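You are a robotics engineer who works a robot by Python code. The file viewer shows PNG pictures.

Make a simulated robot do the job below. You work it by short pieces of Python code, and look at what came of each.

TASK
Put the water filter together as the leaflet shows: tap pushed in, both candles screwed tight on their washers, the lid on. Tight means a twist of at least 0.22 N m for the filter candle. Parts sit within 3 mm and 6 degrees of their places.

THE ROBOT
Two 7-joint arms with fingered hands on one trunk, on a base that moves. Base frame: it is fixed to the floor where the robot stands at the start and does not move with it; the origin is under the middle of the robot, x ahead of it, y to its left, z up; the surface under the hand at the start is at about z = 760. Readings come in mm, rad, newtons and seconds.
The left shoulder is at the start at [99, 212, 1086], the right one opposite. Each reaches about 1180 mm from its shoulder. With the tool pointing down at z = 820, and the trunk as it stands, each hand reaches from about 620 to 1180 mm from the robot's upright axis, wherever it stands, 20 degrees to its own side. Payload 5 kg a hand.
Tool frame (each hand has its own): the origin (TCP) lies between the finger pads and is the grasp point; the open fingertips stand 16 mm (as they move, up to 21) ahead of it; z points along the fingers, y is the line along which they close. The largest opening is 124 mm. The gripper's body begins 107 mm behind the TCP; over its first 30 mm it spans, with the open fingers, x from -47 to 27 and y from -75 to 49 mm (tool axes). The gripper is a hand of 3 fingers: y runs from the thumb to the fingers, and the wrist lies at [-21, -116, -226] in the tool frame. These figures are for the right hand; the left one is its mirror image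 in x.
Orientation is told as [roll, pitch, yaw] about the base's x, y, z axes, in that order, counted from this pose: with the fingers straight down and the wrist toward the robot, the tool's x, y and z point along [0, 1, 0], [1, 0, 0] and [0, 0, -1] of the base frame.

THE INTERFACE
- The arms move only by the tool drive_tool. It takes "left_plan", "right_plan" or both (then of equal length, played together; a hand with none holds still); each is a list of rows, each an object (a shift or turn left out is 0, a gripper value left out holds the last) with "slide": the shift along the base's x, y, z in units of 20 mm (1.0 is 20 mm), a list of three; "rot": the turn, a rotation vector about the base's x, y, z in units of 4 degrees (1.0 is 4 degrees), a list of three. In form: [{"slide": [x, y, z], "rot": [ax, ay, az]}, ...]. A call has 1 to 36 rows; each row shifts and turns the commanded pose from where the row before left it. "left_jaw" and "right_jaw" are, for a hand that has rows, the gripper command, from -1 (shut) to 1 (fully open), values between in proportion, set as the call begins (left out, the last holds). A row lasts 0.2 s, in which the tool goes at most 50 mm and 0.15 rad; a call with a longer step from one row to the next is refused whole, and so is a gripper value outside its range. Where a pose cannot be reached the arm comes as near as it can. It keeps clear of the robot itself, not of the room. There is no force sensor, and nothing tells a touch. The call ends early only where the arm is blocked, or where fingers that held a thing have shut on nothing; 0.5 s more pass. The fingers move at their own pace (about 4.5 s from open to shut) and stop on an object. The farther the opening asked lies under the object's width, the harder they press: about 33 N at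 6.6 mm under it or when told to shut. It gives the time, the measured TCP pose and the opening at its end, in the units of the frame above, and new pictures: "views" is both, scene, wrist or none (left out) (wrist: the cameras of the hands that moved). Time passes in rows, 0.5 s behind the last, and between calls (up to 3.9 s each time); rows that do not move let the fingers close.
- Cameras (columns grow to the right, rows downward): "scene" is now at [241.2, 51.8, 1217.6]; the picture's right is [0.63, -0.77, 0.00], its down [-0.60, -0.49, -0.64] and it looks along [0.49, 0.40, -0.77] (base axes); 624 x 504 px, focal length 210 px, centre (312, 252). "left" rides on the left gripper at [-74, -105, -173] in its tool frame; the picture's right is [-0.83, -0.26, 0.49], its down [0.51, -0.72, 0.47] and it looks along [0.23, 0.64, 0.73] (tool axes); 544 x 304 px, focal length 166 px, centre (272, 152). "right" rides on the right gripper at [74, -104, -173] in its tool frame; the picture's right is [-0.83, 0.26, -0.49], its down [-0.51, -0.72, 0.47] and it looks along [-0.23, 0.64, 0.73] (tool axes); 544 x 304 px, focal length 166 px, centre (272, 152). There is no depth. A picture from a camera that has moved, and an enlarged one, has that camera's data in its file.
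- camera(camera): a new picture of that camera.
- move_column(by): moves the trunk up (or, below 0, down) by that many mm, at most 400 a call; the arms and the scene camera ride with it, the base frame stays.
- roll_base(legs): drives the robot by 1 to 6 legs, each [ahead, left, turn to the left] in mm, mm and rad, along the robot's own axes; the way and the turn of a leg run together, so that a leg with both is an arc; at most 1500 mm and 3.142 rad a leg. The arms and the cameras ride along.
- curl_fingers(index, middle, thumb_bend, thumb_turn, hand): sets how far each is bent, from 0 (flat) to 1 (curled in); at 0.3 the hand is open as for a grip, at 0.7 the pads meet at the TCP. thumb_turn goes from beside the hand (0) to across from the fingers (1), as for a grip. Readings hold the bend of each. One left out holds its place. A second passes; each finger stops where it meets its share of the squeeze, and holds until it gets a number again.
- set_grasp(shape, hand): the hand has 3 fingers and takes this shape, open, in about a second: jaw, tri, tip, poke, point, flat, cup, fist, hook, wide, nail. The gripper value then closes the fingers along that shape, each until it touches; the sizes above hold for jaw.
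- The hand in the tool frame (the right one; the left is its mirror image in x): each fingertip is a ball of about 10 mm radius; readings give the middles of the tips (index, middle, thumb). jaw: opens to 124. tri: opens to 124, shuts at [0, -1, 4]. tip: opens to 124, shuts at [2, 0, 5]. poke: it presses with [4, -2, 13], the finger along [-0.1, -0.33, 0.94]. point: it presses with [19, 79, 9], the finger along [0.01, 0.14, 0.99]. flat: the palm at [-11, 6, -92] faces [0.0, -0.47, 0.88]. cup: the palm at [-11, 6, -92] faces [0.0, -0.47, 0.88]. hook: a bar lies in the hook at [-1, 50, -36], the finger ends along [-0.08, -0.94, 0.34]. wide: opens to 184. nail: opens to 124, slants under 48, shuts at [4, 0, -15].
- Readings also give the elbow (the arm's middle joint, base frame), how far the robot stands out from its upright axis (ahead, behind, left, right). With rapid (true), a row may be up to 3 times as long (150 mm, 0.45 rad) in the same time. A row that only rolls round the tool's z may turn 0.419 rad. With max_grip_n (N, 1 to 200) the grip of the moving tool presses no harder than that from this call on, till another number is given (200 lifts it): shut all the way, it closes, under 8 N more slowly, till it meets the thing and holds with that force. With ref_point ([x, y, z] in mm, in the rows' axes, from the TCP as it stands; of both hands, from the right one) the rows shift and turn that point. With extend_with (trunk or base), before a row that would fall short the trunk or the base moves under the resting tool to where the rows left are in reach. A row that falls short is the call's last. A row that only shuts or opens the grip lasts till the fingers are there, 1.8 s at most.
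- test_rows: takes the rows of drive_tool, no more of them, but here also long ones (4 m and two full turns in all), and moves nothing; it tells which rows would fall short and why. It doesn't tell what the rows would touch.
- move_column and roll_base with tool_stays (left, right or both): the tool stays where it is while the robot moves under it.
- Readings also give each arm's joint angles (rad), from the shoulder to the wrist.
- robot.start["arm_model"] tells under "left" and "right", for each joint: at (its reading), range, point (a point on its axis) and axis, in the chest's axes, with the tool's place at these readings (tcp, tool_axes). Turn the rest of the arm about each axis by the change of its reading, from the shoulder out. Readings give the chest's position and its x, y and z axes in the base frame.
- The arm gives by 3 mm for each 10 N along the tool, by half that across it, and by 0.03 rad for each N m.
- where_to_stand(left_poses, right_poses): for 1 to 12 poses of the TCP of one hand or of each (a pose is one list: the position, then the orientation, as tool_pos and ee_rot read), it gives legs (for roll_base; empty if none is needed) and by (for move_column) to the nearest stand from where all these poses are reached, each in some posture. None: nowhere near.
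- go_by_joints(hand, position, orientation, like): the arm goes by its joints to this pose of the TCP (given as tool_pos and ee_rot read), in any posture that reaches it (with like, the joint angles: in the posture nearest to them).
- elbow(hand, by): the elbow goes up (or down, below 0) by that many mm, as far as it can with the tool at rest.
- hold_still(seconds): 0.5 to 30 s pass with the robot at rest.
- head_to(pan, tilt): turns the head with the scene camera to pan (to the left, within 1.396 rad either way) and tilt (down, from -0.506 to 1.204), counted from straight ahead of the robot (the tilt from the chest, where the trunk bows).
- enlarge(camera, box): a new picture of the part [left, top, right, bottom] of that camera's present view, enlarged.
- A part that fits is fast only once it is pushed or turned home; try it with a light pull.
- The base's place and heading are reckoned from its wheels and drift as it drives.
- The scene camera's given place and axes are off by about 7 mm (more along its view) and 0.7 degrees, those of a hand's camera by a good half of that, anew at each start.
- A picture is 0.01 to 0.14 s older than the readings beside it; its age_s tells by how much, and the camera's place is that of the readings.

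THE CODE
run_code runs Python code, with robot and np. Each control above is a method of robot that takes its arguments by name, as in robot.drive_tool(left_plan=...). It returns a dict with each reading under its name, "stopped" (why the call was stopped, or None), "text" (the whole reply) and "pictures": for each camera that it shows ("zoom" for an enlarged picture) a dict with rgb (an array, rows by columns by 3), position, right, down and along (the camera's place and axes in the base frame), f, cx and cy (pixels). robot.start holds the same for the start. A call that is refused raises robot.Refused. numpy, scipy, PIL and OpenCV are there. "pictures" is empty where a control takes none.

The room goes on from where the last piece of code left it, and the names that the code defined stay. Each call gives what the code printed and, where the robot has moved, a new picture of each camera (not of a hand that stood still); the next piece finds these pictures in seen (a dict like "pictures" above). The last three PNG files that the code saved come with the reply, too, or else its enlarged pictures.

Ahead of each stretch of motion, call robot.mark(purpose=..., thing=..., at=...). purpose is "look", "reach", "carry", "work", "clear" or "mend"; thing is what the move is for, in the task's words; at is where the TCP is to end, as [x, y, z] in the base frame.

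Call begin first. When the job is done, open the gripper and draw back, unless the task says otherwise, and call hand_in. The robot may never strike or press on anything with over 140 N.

Request:
begin()

```text
The code runs in /workdir/runs/start0.
clock: 0.0
left_tool_pos: [463.1, 511.2, 1066.7]
left_ee_rot: [0.0, 0.002, -0.001]
left_finger_gap: 123.9
left_shape: jaw
left_bend: [0.3, 0.3, 0.3, 0.97]
left_fingertips: [[-8.5, 70.4, 4.4], [16.0, 72.2, 4.9], [-0.4, -72.5, 1.9]]
left_joint angles: [0.386, 1.25, 1.072, 2.269, 1.513, -1.815, 0.421]
left_elbow: [84.4, 677.5, 965.9]
right_tool_pos: [600.9, 29.3, 1028.6]
right_ee_rot: [-0.002, 0.0, 0.0]
right_finger_gap: 123.7
right_shape: jaw
right_bend: [0.3, 0.3, 0.3, 0.97]
right_fingertips: [[8.4, 71.4, 3.8], [-15.8, 71.6, 5.3], [-0.3, -72.5, 1.8]]
right_joint angles: [2.15, 0.461, -1.096, 2.222, 1.114, -2.011, 1.506]
right_elbow: [540.8, -397.1, 1078.8]
trunk travel left (down, up): [-275.0, 289.0]
robot x, y, heading: [0.6, 0.9, -0.001]
stands out: [696.0, 297.0, 759.0, 482.0]
chest position: [82.2, 0.4, 1097.5]
chest axes: [[0.8074, 0.0, -0.5901], [0.0, 1.0, 0.0], [0.5901, 0.0, 0.8074]]
head pan, tilt: [0.686, 0.88]
at 0 s; pictures: scene, right, left
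```

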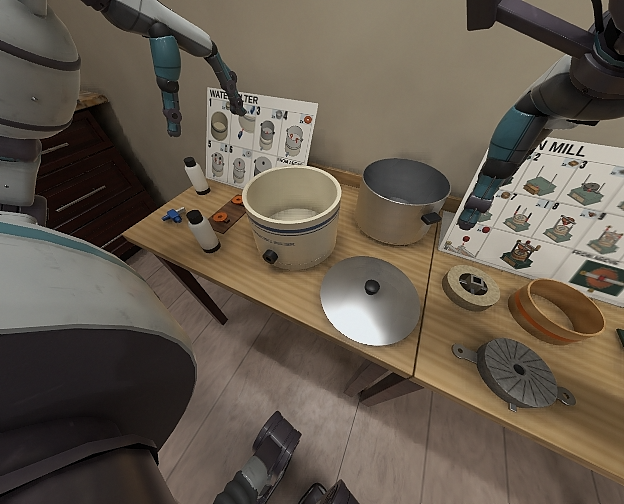

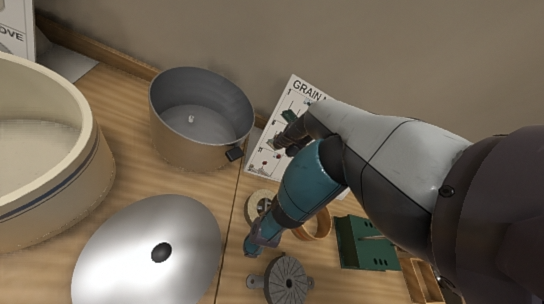

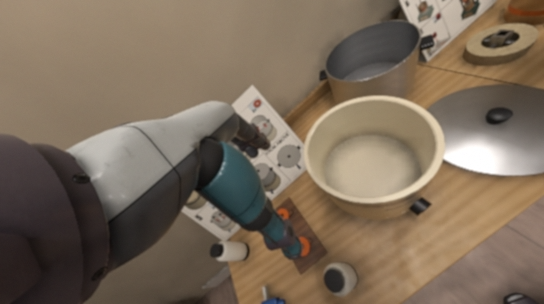

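```python
from PIL import Image
import json
def zoom(cam,box,name):
    r=robot.enlarge(camera=cam,box=box); p=r['pictures']['zoom']; Image.fromarray(p['rgb']).save(name+'.png'); return p
z1=zoom('scene',[200,80,325,195],'a')
z2=zoom('scene',[150,145,270,265],'b')
z3=zoom('scene',[230,140,460,350],'c')
print({k:v for k,v in z1.items() if k!='rgb'},z1['rgb'].shape)
print(robot.start.keys()); print(robot.start['arm_model'])
```

```text
{'position': array([ 241.2,   51.8, 1217.6]), 'right': array([ 0.6333, -0.7739,  0.    ]), 'down': array([-0.596 , -0.4877, -0.6379]), 'along': array([ 0.4937,  0.404 , -0.7701]), 'f': 918.7, 'cx': 528.9, 'cy': 753.8, 'age_s': 0.031} (504, 624, 3)
dict_keys(['stopped', 'text', 'clock', 'left_tool_pos', 'left_ee_rot', 'left_finger_gap', 'left_shape', 'left_bend', 'left_fingertips', 'left_joint angles', 'left_elbow', 'right_tool_pos', 'right_ee_rot', 'right_finger_gap', 'right_shape', 'right_bend', 'right_fingertips', 'right_joint angles', 'right_elbow', 'trunk travel left (down, up)', 'robot x, y, heading', 'stands out', 'chest position', 'chest axes', 'head pan, tilt', 'pictures', 'arm_model'])
{'left': {'at': [0.38519, 1.24913, 1.07093, 2.26823, 1.5132, -1.81567, 0.42132], 'range': [[-1.15192, 2.96706], [-0.40143, 2.56563], [-2.56563, 2.56563], [0.03491, 2.51327], [-2.86234, 2.86234], [-2.00713, 2.00713], [-3.00197, 3.00197]], 'point': [[20.0, 127.9, 0.0], [20.0, 211.7, 0.0], [37.0, 347.9, -42.0], [81.5, 675.6, -106.0], [91.3, 652.0, 37.6], [98.6, 532.9, 313.1], [151.2, 532.9, 297.2]], 'axis': [[0.0, -1.0, 0.0], [0.9267, 0.0, 0.3758], [-0.1188, -0.9487, 0.293], [0.9842, -0.1515, -0.0915], [-0.0243, 0.3967, -0.9176], [-0.1185, -0.9126, -0.3914], [-0.9571, 0.0, 0.2896]], 'slides': [False, False, False, False, False, False, False], 'tcp': [325.1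, 511.5, 199.4], 'tool_axes': [[0.0, 1.0, -0.0001], [0.8073, 0.0, 0.5901], [0.5901, -0.0001, -0.8073]]}, 'right': {'at': [2.14937, 0.46077, -1.09642, 2.22128, 1.11317, -2.0101, 1.50587], 'range': [[-1.15192, 2.96706], [-0.40143, 2.56563], [-2.56563, 2.56563], [0.03491, 2.51327], [-2.86234, 2.86234], [-2.00713, 2.00713], [-3.00197, 3.00197]], 'point': [[20.0, -128.0, 0.0], [20.0, -211.7, 0.0], [127.6, -275.5, 70.3], [381.7, -395.8, 255.8], [349.9, -263.5, 308.3], [233.0, 7.7, 362.3], [285.6, 7.7, 346.3]], 'axis': [[0.0, -1.0, 0.0], [0.5468, 0.0, -0.8372], [0.7499, -0.4446, 0.4898], [-0.6565, -0.4091, 0.6338], [-0.3893, 0.9034, 0.1799], [0.2896, -0.0653, 0.9549], [0.9569, -0.0006, -0.2903]], 'slides': [False, False, False, False, False, False, False], 'tcp': [459.5, 28.9, 248.4], 'tool_axes': [[0.0007, 1.0, 0.0002], [0.8077, -0.0007, 0.5896], [0.5896, -0.0002, -0.8077]]}}
at 0 s; pictures: a.png, b.png, c.png
```

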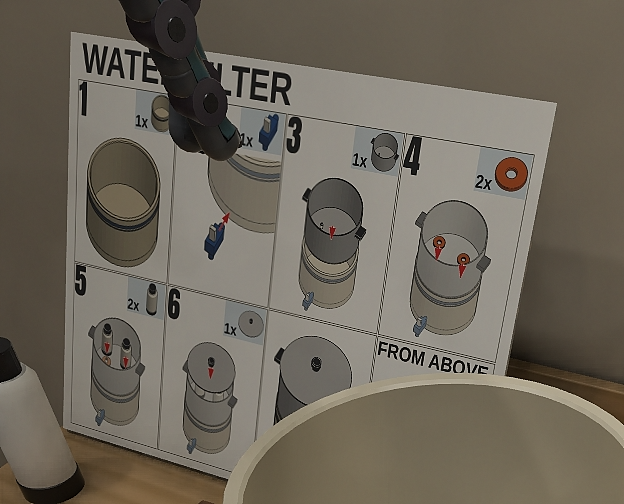

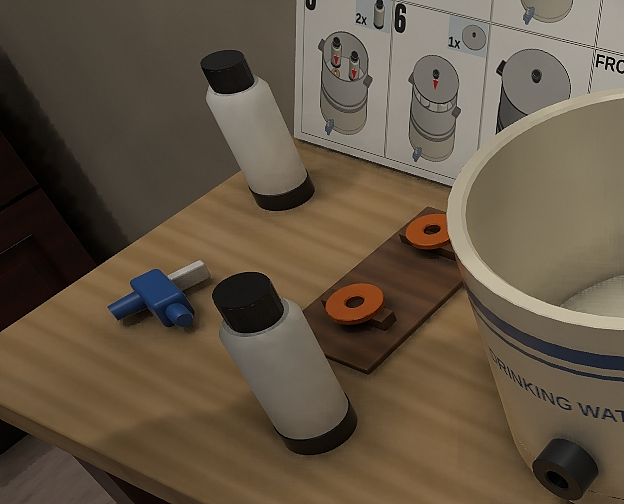

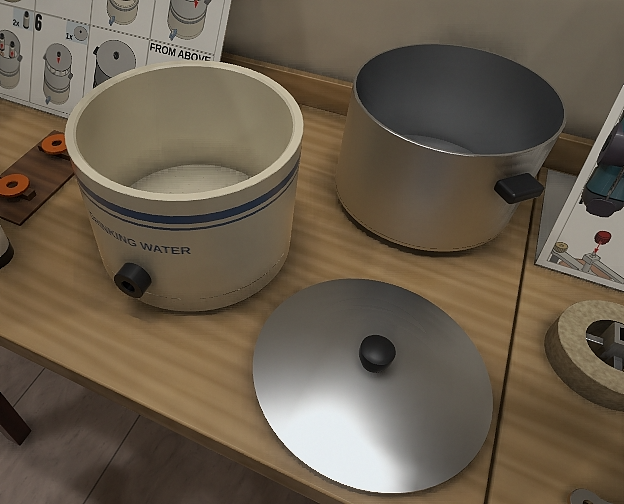

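```python
z4=zoom('scene',[225,95,290,155],'a')
z5=zoom('scene',[268,105,318,165],'b')
z6=zoom('left',[170,80,320,240],'c')
```

```text
at 0 s; pictures: a.png, b.png, c.png
```

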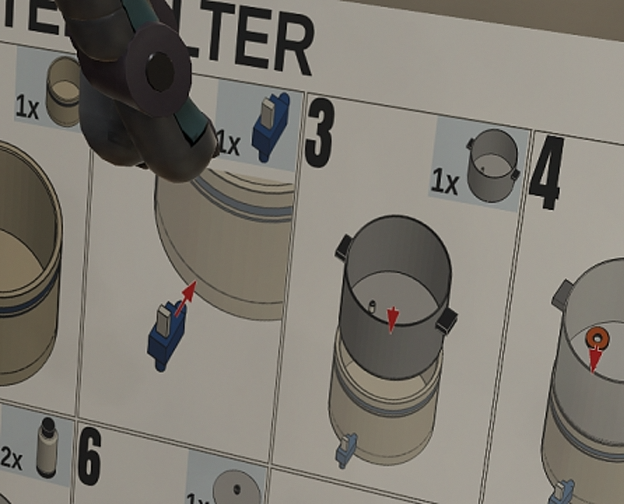

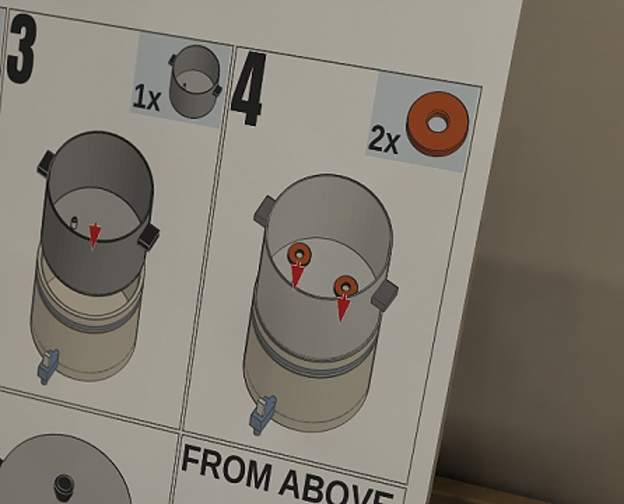

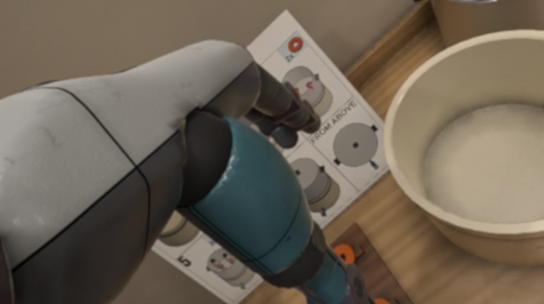

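```python
z7=zoom('scene',[155,195,205,235],'a')
z8=zoom('left',[200,190,380,304],'b')
z9=zoom('right',[130,55,280,180],'c')
```

```text
at 0 s; pictures: a.png, b.png, c.png
```

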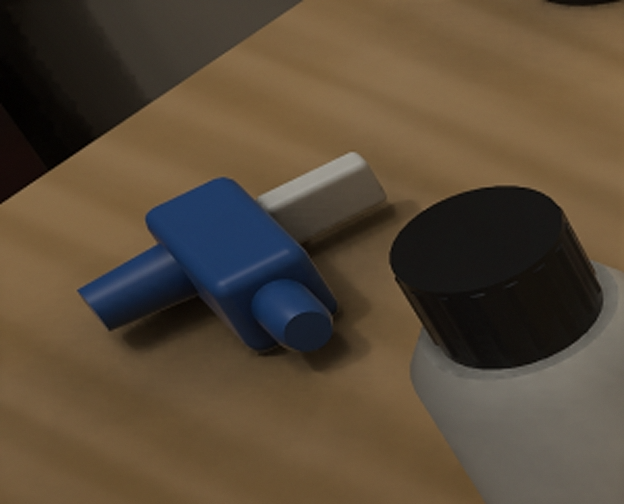

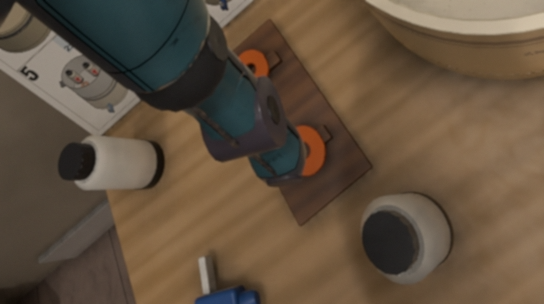

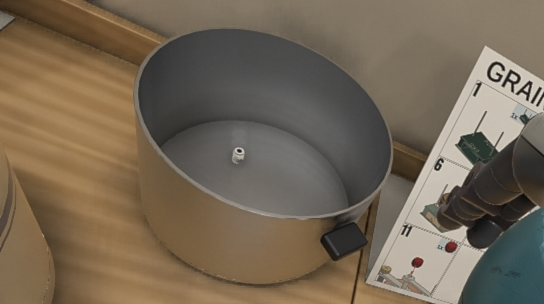

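```python
from scipy.spatial.transform import Rotation as Rot
from scipy.optimize import least_squares
import cv2
np.set_printoptions(precision=3,suppress=True)
def ray(p,u,v):
    d=p['along']+p['right']*(u-p['cx'])/p['f']+p['down']*(v-p['cy'])/p['f']
    return np.array(p['position'],float),d/np.linalg.norm(d)
def onz(p,u,v,z=760):
    o,d=ray(p,u,v); return o+d*(z-o[2])/d[2]
def proj(p,X):
    X=np.array(X,float)-p['position']; zz=X@p['along']
    return np.stack([p['cx']+p['f']*(X@p['right'])/zz,p['cy']+p['f']*(X@p['down'])/zz],-1)
def tri(*obs):
    A=np.zeros((3,3));b=np.zeros(3);rs=[]
    for p,u,v in obs:
        o,d=ray(p,u,v);M=np.eye(3)-np.outer(d,d);A+=M;b+=M@o;rs.append((o,M))
    X=np.linalg.solve(A,b); return X,[round(float(np.linalg.norm(M@(X-o))),1) for o,M in rs]
S0,L0,R0=[robot.start['pictures'][k] for k in('scene','left','right')]
for n,uv in dict(corner=(122,235),seam=(414,377),seamback=(440,210),).items(): print(n,onz(S0,*uv))
print('board',[onz(z2,*uv,764) for uv in [(368,372),(429,207)]],[onz(z8,*uv,764) for uv in [(372,167),(301,225),(271,19)]])
print('board',tri((z2,368,372),(z8,372,167)),tri((z2,429,207),(z8,271,19)))
print('candle A top',tri((z2,242,289),(z8,388,241)))
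print('candle B top',tri((z2,223,60),(z8,70,162)))
print('lid knob',tri((z3,377,349),(R0,161,252),(L0,499,115)))
print('handle',tri((z3,520,185),(z9,346,239),(L0,427,41)))
print('lever',tri((z7,365,165),(z8,203,258)))
print('socket',tri((z2,556,476),(L0,422,210)))
for n,uv,z in [('spout',(95,310),772),('lever',(368,177),772),('stem',(308,331),772),('b1',(148,213),784),('b2',(227,177),784),('b3',(303,255),784),('b4',(220,289),784)]: print(n,onz(z7,*uv,z))
z10=zoom('left',[255,130,315,185],'a')
z11=zoom('scene',[205,140,285,195],'b')
z12=zoom('left',[290,10,470,230],'c')
```

```text
corner [220.791 781.226 760.   ]
seam [418.767 -52.987 760.   ]
seamback [953.577  72.544 760.   ]
board [array([417.945, 543.649, 764.   ]), array([572.202, 671.392, 764.   ])] [array([405.334, 542.381, 764.   ]), array([384.512, 625.673, 764.   ]), array([576.466, 584.   , 764.   ])]
board (array([410.264, 539.317, 769.585]), [5.8, 5.8]) (array([525.149, 559.648, 847.889]), [12.2, 12.2])
candle A top (array([359.453, 522.368, 888.566]), [4.8, 4.8])
candle B top (array([493.155, 778.886, 888.538]), [8.1, 8.1])
lid knob (array([504.8  , 104.551, 817.225]), [5.5, 4.4, 1.8])
handle (array([713.914,  78.861, 886.018]), [5.9, 5.5, 0.7])
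lever (array([393.058, 718.873, 785.953]), [6.8, 6.8])
socket (array([409.639, 329.032, 821.645]), [3.6, 3.6])
spout [330.335 735.711 772.   ]
lever [402.054 731.395 772.   ]
stem [360.462 686.469 772.   ]
b1 [354.474 743.195 784.   ]
b2 [374.567 741.389 784.   ]
b3 [371.127 697.073 784.   ]
b4 [351.4   700.896 784.   ]
at 0 s; pictures: a.png, b.png, c.png
```

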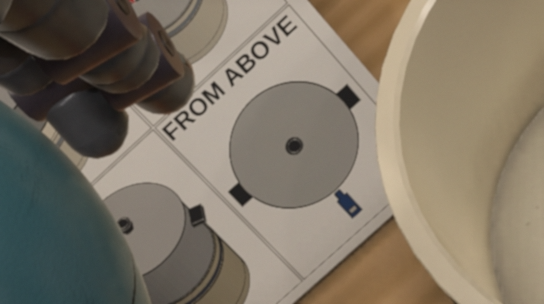

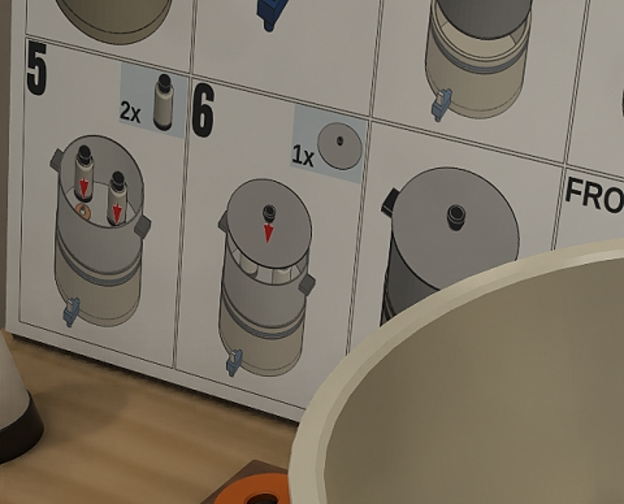

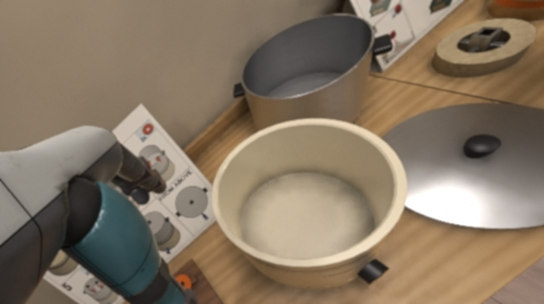

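```python
def circ(c,r,n=360):
    t=np.linspace(0,2*np.pi,n,endpoint=False); return np.stack([c[0]+r*np.cos(t),c[1]+r*np.sin(t),np.full(n,c[2])],1)
def fitcirc(obs,x0,fixz=None):
    def res(x):
        z=x[2] if fixz is None else fixz
        out=[]
        for p,pts in obs:
            for uv in pts:
                X=onz(p,*uv,z); out.append(np.hypot(*(X[:2]-x[:2]))-x[3])
        return np.array(out)
    s=least_squares(res,x0); 
    if fixz is not None: s.x[2]=fixz
    return s.x,np.std(s.fun)
print('crock',fitcirc([(z3,[(66,135),(190,62),(303,125),(180,200),(100,182),(270,178),(100,80),(270,80)]),(z12,[(212,200),(310,118),(407,195),(300,267),(240,143),(380,141)])],[520,360,915,115]))
print('pot',fitcirc([(z3,[(353,85),(440,44),(566,118),(490,156),(400,132),(520,65)]),(z9,[(134,95),(225,28),(393,150),(300,218),(190,185),(330,63)]),(z12,[(243,70),(335,14),(375,40),(290,98)])],[710,200,900,110]))
print('lid',fitcirc([(z3,[(253,360),(350,279),(493,400),(390,492),(290,450),(460,320)]),(R0,[(72,285),(165,194),(221,250),(110,215)])],[505,105,765,115]))
print('crock base',fitcirc([(z3,[(150,305),(190,311),(240,302),(280,272)])],[520,360,760,110],760))
print('pot base',fitcirc([(z3,[(340,200),(380,238),(440,253),(490,240)]),(z9,[(160,240),(250,284),(310,272)])],[710,200,760,110],760))
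z13=zoom('scene',[250,238,295,275],'a')
z14=zoom('left',[395,188,450,222],'b')
z15=zoom('right',[165,100,260,170],'c')
```

```text
crock (array([537.366, 358.645, 932.03 , 114.719]), np.float64(3.317227230484188))
pot (array([773.739, 184.99 , 919.13 , 108.816]), np.float64(5.397699444449162))
lid (array([504.116, 102.563, 787.596, 112.383]), np.float64(4.480107618321401))
crock base (array([551.848, 366.605, 760.   , 121.687]), np.float64(0.31731232391702885))
pot base (array([791.435, 184.845, 760.   , 110.087]), np.float64(6.37528998814417))
at 0 s; pictures: a.png, b.png, c.png
```

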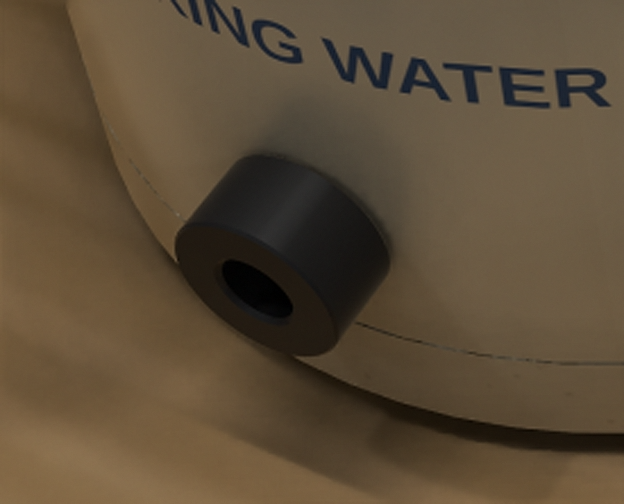

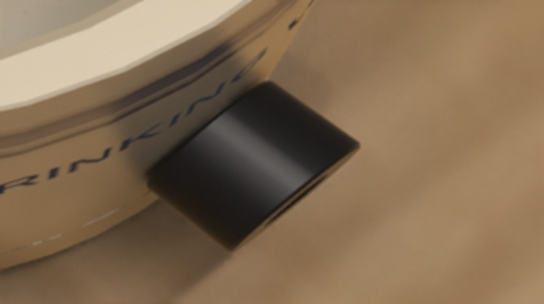

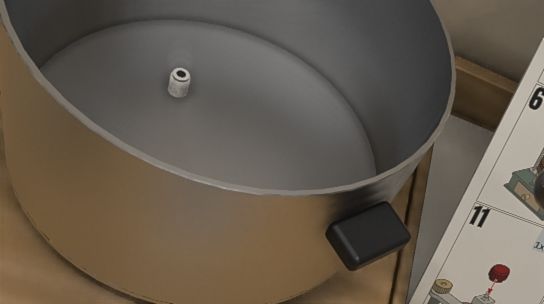

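```python
import time,pickle
SZ={'scene':(624,504,210.),'left':(544,304,166.),'right':(544,304,166.)}
def mosaic(cam,k=3):
    W,H,f=SZ[cam]; out=np.zeros((H*k,W*k,3),np.uint8)
    for i in range(k):
        for j in range(k):
            box=[W*i/k,H*j/k,W*(i+1)/k,H*(j+1)/k]
            p=robot.enlarge(camera=cam,box=[int(round(b)) for b in box])['pictures']['zoom']
            s=f*k/p['f']
            M=np.array([[s,0,W*k/2-0.5-s*(p['cx']-0.5)],[0,s,H*k/2-0.5-s*(p['cy']-0.5)]])
            w=cv2.warpAffine(p['rgb'],M,(W*k,H*k),borderMode=cv2.BORDER_REPLICATE)
            out[H*j:H*(j+1),W*i:W*(i+1)]=w[H*j:H*(j+1),W*i:W*(i+1)]
    q=dict(p); q.update(rgb=out,f=f*k,cx=W*k/2,cy=H*k/2,cam=cam); return q
t=time.time()
print({k:v for k,v in S0.items() if k!='rgb'},{k:v for k,v in L0.items() if k!='rgb'})
MS0=mosaic('scene',4);ML0=mosaic('left',4);MR0=mosaic('right',4)
print(time.time()-t)
def topview(p,z,x0,x1,y0,y1,s=1.0):
    xs=np.arange(x1,x0,-s);ys=np.arange(y1,y0,-s)
    X=np.stack([*np.meshgrid(xs,ys,indexing='ij'),np.full((len(xs),len(ys)),z)],-1)
    uv=(proj(p,X)-0.5).astype(np.float32)
    uv[((X-p['position'])@p['along'])<1]=-1
    return cv2.remap(p['rgb'],uv[...,0],uv[...,1],cv2.INTER_LINEAR)
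for n,p in zip('abc',(MS0,ML0,MR0)): Image.fromarray(topview(p,760,150,1050,-400,900,1.0)).save(n+'.png')
```

```text
{'position': array([ 241.2,   51.8, 1217.6]), 'right': array([ 0.633, -0.774,  0.   ]), 'down': array([-0.596, -0.488, -0.638]), 'along': array([ 0.494,  0.404, -0.77 ]), 'f': 209.6, 'cx': 312.0, 'cy': 252.0, 'age_s': 0.031} {'position': array([ 359.2,  436.9, 1239.9]), 'right': array([-0.262, -0.83 , -0.493]), 'down': array([-0.721,  0.507, -0.471]), 'along': array([ 0.641,  0.232, -0.732]), 'f': 165.5, 'cx': 272.0, 'cy': 152.0, 'age_s': 0.029}
31.654808521270752
at 0 s; pictures: a.png, b.png, c.png
```

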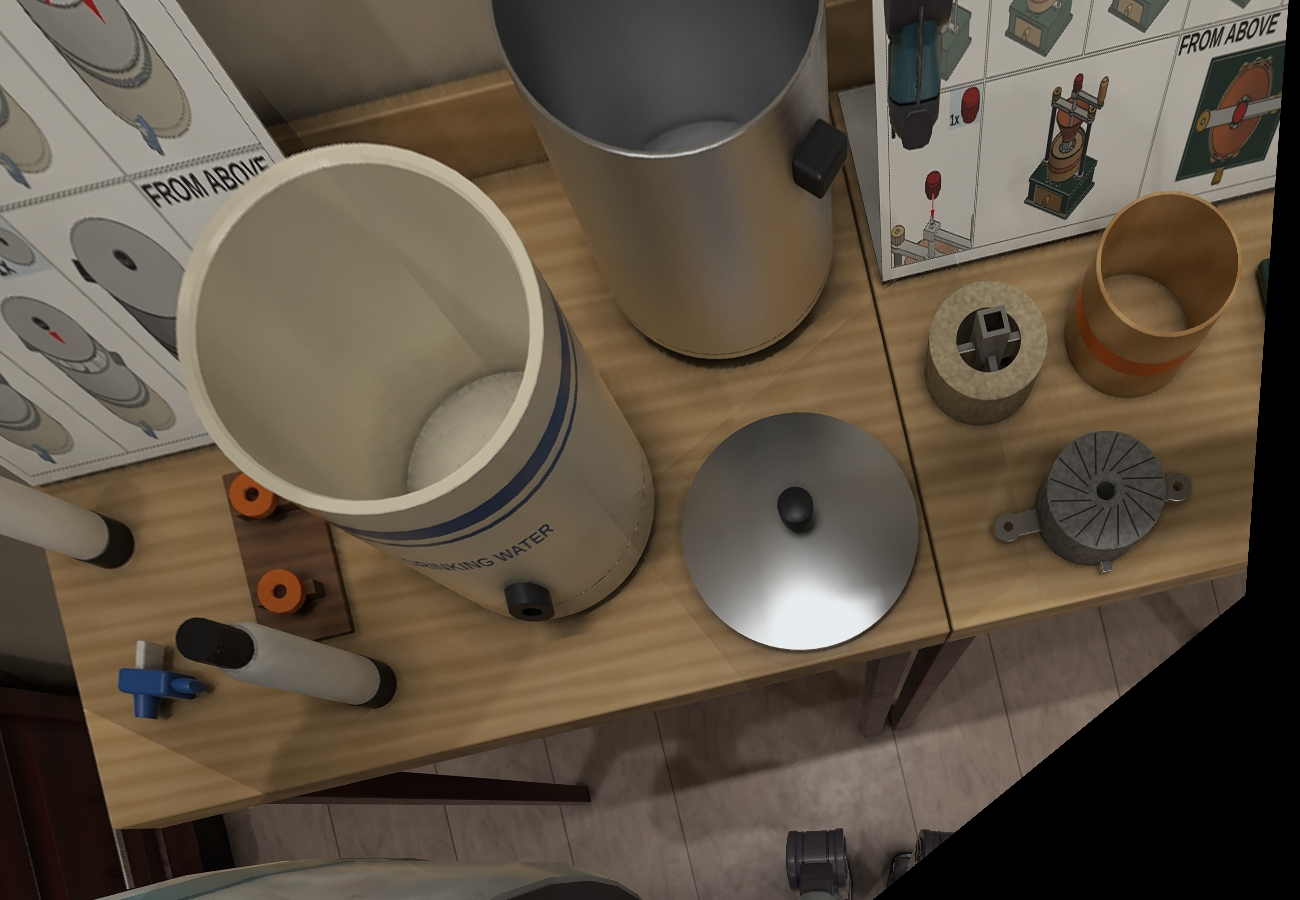

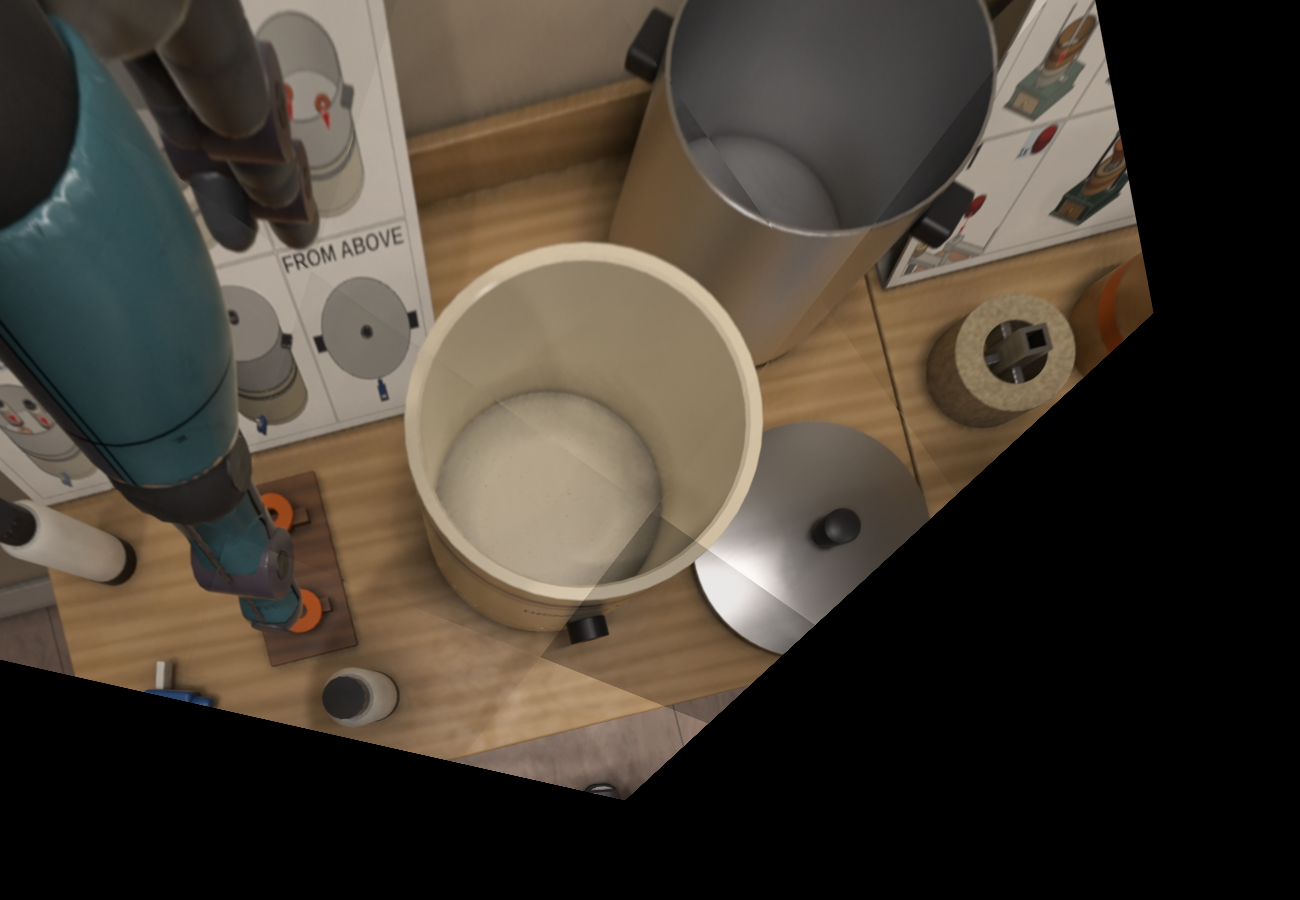

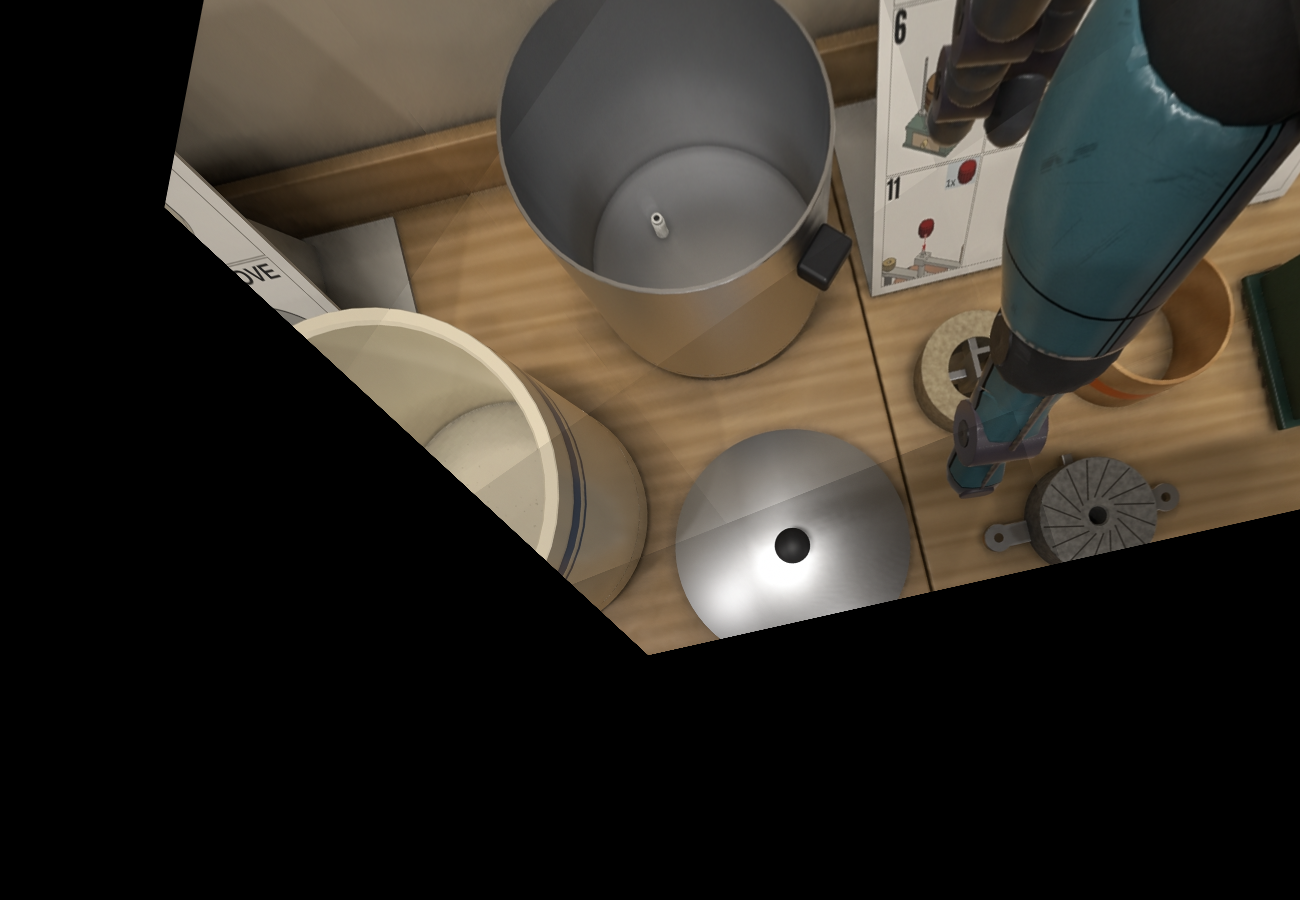

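```python
RB=np.array([[0,1,0],[1,0,0],[0,0,-1.]]).T
def Rof(e): return Rot.from_euler('xyz',e).as_matrix()@RB
def eof(R): return Rot.from_matrix(R@RB.T).as_euler('xyz')
def tips(st,h): return np.array(st[h+'_tool_pos'])+np.array(st[h+'_fingertips'])@Rof(st[h+'_ee_rot']).T
st0=robot.start
def sphere_outline(p,c,r,n=60):
    d=c-p['position'];D=np.linalg.norm(d);d/=D;a=np.cross(d,[0.1,0.2,1]);a/=np.linalg.norm(a);b=np.cross(d,a)
    t=np.linspace(0,2*np.pi,n)[:,None]; return c+r*(a*np.cos(t)+b*np.sin(t))
def draw(p,curves,name=None,col=(0,255,0),img=None,sc=1):
    im=p['rgb'].copy() if img is None else img
    if sc!=1 and img is None: im=cv2.resize(im,None,fx=sc,fy=sc,interpolation=cv2.INTER_CUBIC)
    for c in curves:
        uv=(proj(p,np.atleast_2d(c))*sc-0.5)
        if len(uv)==1: cv2.drawMarker(im,tuple(int(round(v)) for v in uv[0]),col,cv2.MARKER_CROSS,9,1)
        else: cv2.polylines(im,[np.round(np.clip(uv,-1e5,1e5)*16).astype(np.int32)],False,col,1,cv2.LINE_AA,4)
    if name: Image.fromarray(im).save(name+'.png')
    return im
def zat(cam,X,half,full=None):
    p=full or robot.camera(camera=cam)['pictures'][cam]
    u,v=proj(p,X);W,H,_=SZ[cam];hh=half*H/W
    u=np.clip(u,half,W-half);v=np.clip(v,hh,H-hh)
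    q=robot.enlarge(camera=cam,box=[int(round(a)) for a in(u-half,v-hh,u+half,v+hh)])['pictures']['zoom'];q['cam']=cam;return q
def bright(im,g=0.6): return (255*(im/255.)**g).astype(np.uint8)
tl,tr=tips(st0,'left'),tips(st0,'right')
f1=zat('scene',tl.mean(0)*0.5+tl[2]*0.25+tl[0]*0.25,48);f2=zat('scene',tr[2],40)
f3=zat('left',(tl[0]+tl[2])/2,130);f4=zat('right',(tr[0]+tr[2])/2,130)
a=np.hstack([draw(f1,[sphere_outline(f1,c,10) for c in tl]),draw(f2,[sphere_outline(f2,c,10) for c in tr])]);Image.fromarray(bright(a)).save('a.png')
b=np.hstack([draw(ML0,[sphere_outline(ML0,c,10) for c in tl])[400:1100,750:1350],draw(MR0,[sphere_outline(MR0,c,10) for c in tr])[400:1100,826:1426]]);Image.fromarray(bright(b)).save('b.png')
Image.fromarray(bright(cv2.resize(MS0['rgb'],None,fx=.5,fy=.5,interpolation=cv2.INTER_AREA),.8)).save('c.png')
```

```text
at 0 s; pictures: a.png, b.png, c.png
```

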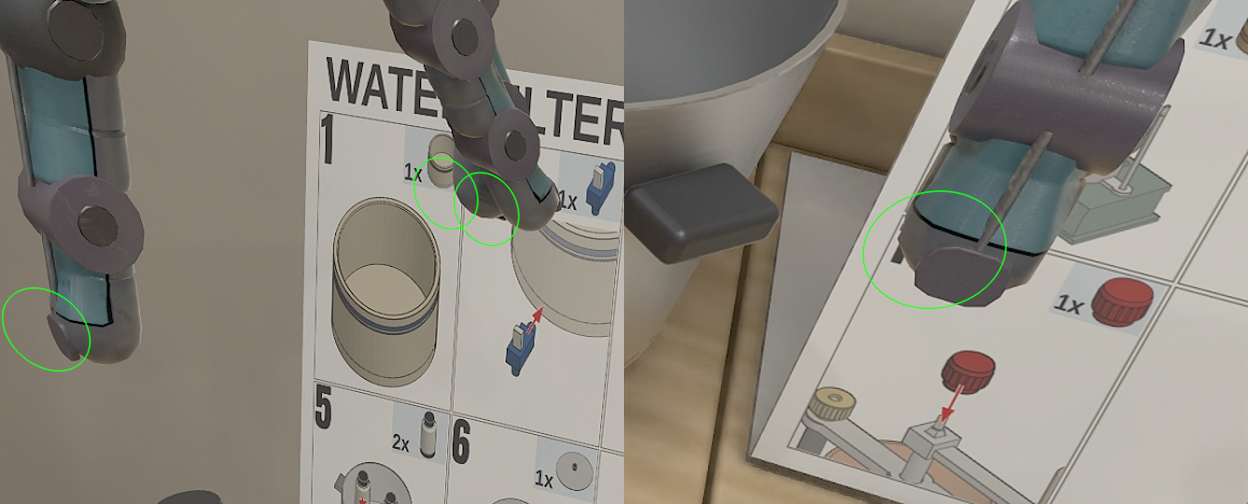

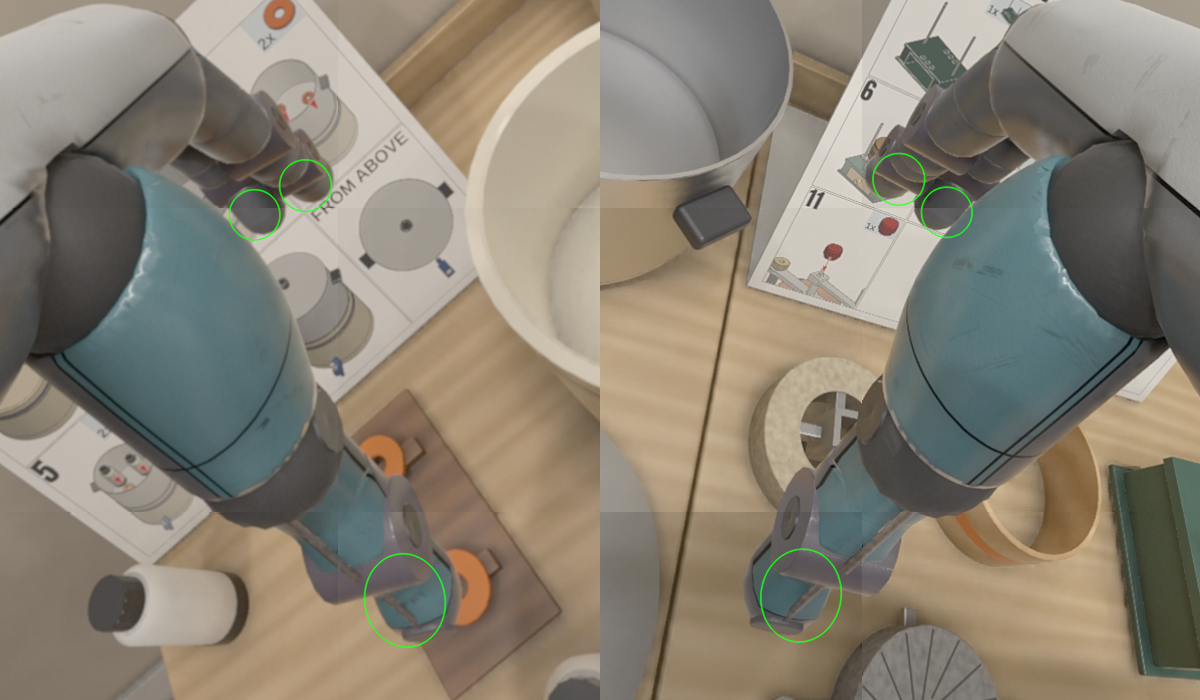

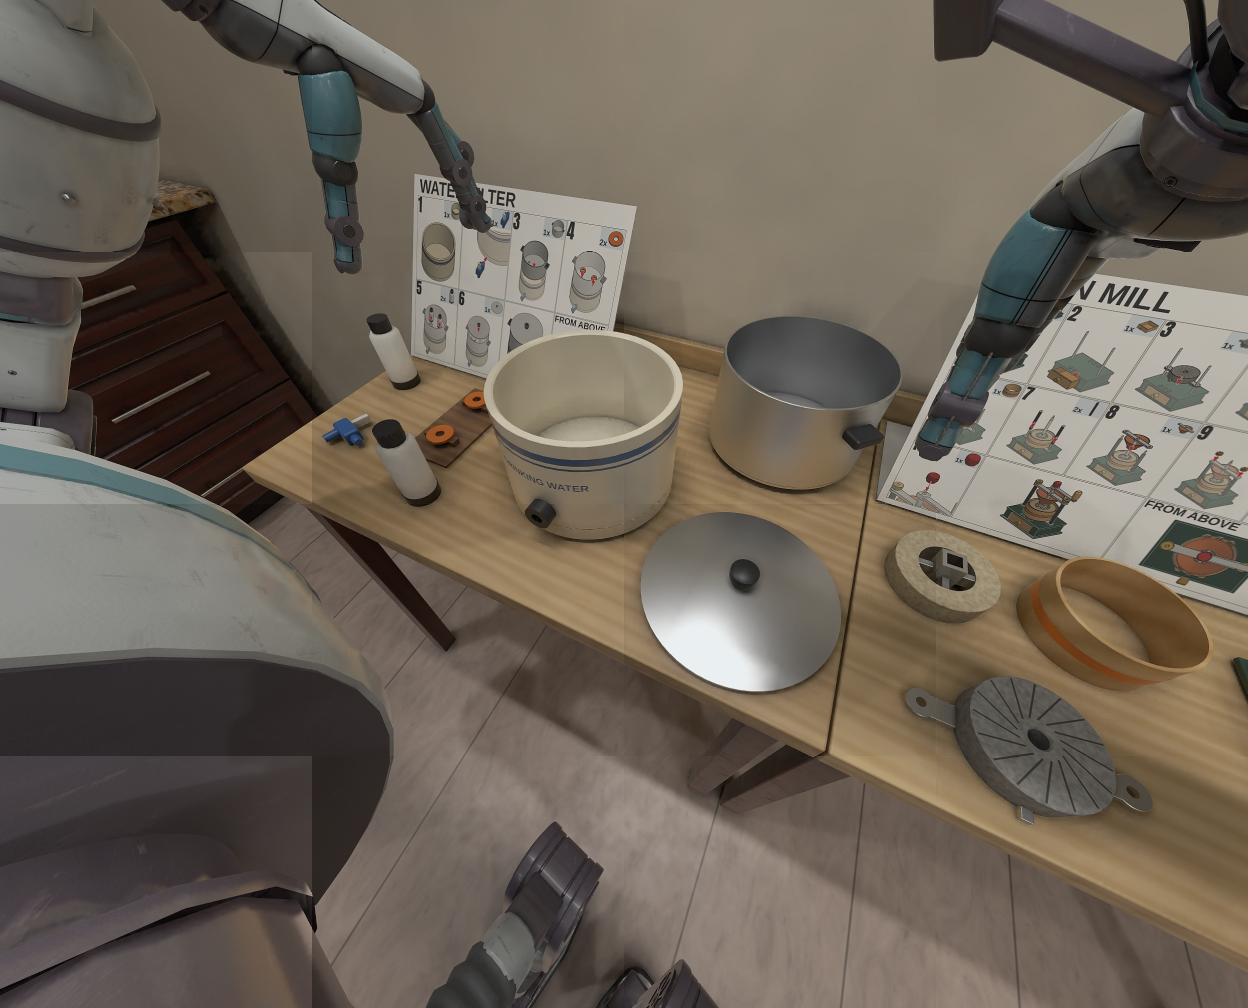

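```python
from scipy.ndimage import map_coordinates,gaussian_filter
def samp(p,uv,sig=0.8):
    key='_g%g'%sig
    if key not in p: p[key]=cv2.GaussianBlur(p['rgb'].astype(np.float32),(0,0),sig)
    g=p[key]; return np.stack([map_coordinates(g[...,c],[uv[...,1]-.5,uv[...,0]-.5],order=1,mode='nearest') for c in range(3)],-1)
def edgecirc(p,c,r,w=4,arc=(0,360),n=120,tol=0.8,ming=2,sign=0):
    t=np.radians(np.linspace(*arc,n));rr=r+np.linspace(-w,w,81)
    X=np.stack([c[0]+rr[None]*np.cos(t)[:,None],c[1]+rr[None]*np.sin(t)[:,None],np.full((n,81),c[2])],-1)
    uv=proj(p,X);v=samp(p,uv);dv=np.gradient(v,axis=1)/(2*w/80)
    g=np.linalg.norm(dv,axis=-1) if sign==0 else sign*dv.sum(-1)/1.7
    k=g.argmax(1);H,W=p['rgb'].shape[:2];i=np.arange(n)
    U=uv[i,k];P=X[i,k];ok=(k>1)&(k<79)&(g[i,k]>ming)&(U[:,0]>3)&(U[:,0]<W-3)&(U[:,1]>3)&(U[:,1]<H-3)
    f=lambda x:np.hypot(*(P[:,:2]-x[:2]).T)-x[2]
    s=least_squares(lambda x:f(x)[ok],[c[0],c[1],r],loss='cauchy',f_scale=tol/2)
    ok&=abs(f(s.x))<tol
    return U[ok],s.x,float(np.std(f(s.x)[ok]))
def tv(c,r): return np.array([1050-r,900-c,760.])
OBS=[];ENT={}
def addc(name,p,c,r,**k):
    U,x,sd=edgecirc(p,c,r,**k); OBS.append(dict(p=p,kind='circ',name=name,uv=U)); print(name,p['cam'],len(U),x,round(sd,2))
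def addp(name,p,uv,s=1.0): OBS.append(dict(p=p,kind='pt',name=name,uv=np.array([uv],float),s=s))
def addk(X,p,uv,s=1.0): OBS.append(dict(p=p,kind='known',X=np.array(X),name='known',uv=np.array([uv],float),s=s))
for p in (MS0,ML0,MR0,f1,f2): p['ep']=0
for name,p,c,r,kw in [('crock',MS0,(361,329),184,{}),('crock',ML0,(584,421),179,{}),('crock',MR0,(372,495),187,dict(arc=(-105,20))),
  ('lid',MS0,(800,531),119,{}),('lid',ML0,(812,540),118,{}),('lid',MR0,(794,547),118,{}),
  ('pot0',MS0,(660,-8),168,dict(w=6)),('pot0',ML0,(832,70),166,dict(w=6)),('pot0',MR0,(666,125),169,dict(w=5)),
  ('stone',MS0,(988,340),59,{}),('stone',ML0,(1015,353),60,{})]:
    addc(name,p,tv(*c),r,**kw)
for n,p in zip('abc',(MS0,ML0,MR0)):
    im=p['rgb'].copy()
    U=np.vstack([o['uv'] for o in OBS if o['p'] is p])
    for u in U: cv2.circle(im,tuple(np.round(u-.5).astype(int)),1,(0,255,0),-1)
    lo=np.maximum(U.min(0)-30,0).astype(int);hi=(U.max(0)+30).astype(int)
    Image.fromarray(im[lo[1]:hi[1],lo[0]:hi[0]]).save(n+'.png')
```

```text
crock scene 73 [721.166 541.022 184.77 ] 0.49
crock left 105 [629.089 316.879 179.031] 0.41
crock right 119 [556.357 527.88  186.36 ] 0.19
lid scene 119 [519.378 100.263 118.409] 0.27
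lid left 51 [510.146  87.901 119.055] 0.38
lid right 76 [503.98  107.643 117.407] 0.14
pot0 scene 55 [1063.885  242.628  166.902] 0.42
pot0 left 45 [976.946  66.026 164.42 ] 0.42
pot0 right 52 [924.628 233.762 166.45 ] 0.36
stone scene 113 [709.994 -87.899  59.211] 0.35
stone left 84 [ 698.363 -114.617   59.572] 0.43
at 0 s; pictures: a.png, b.png, c.png
```

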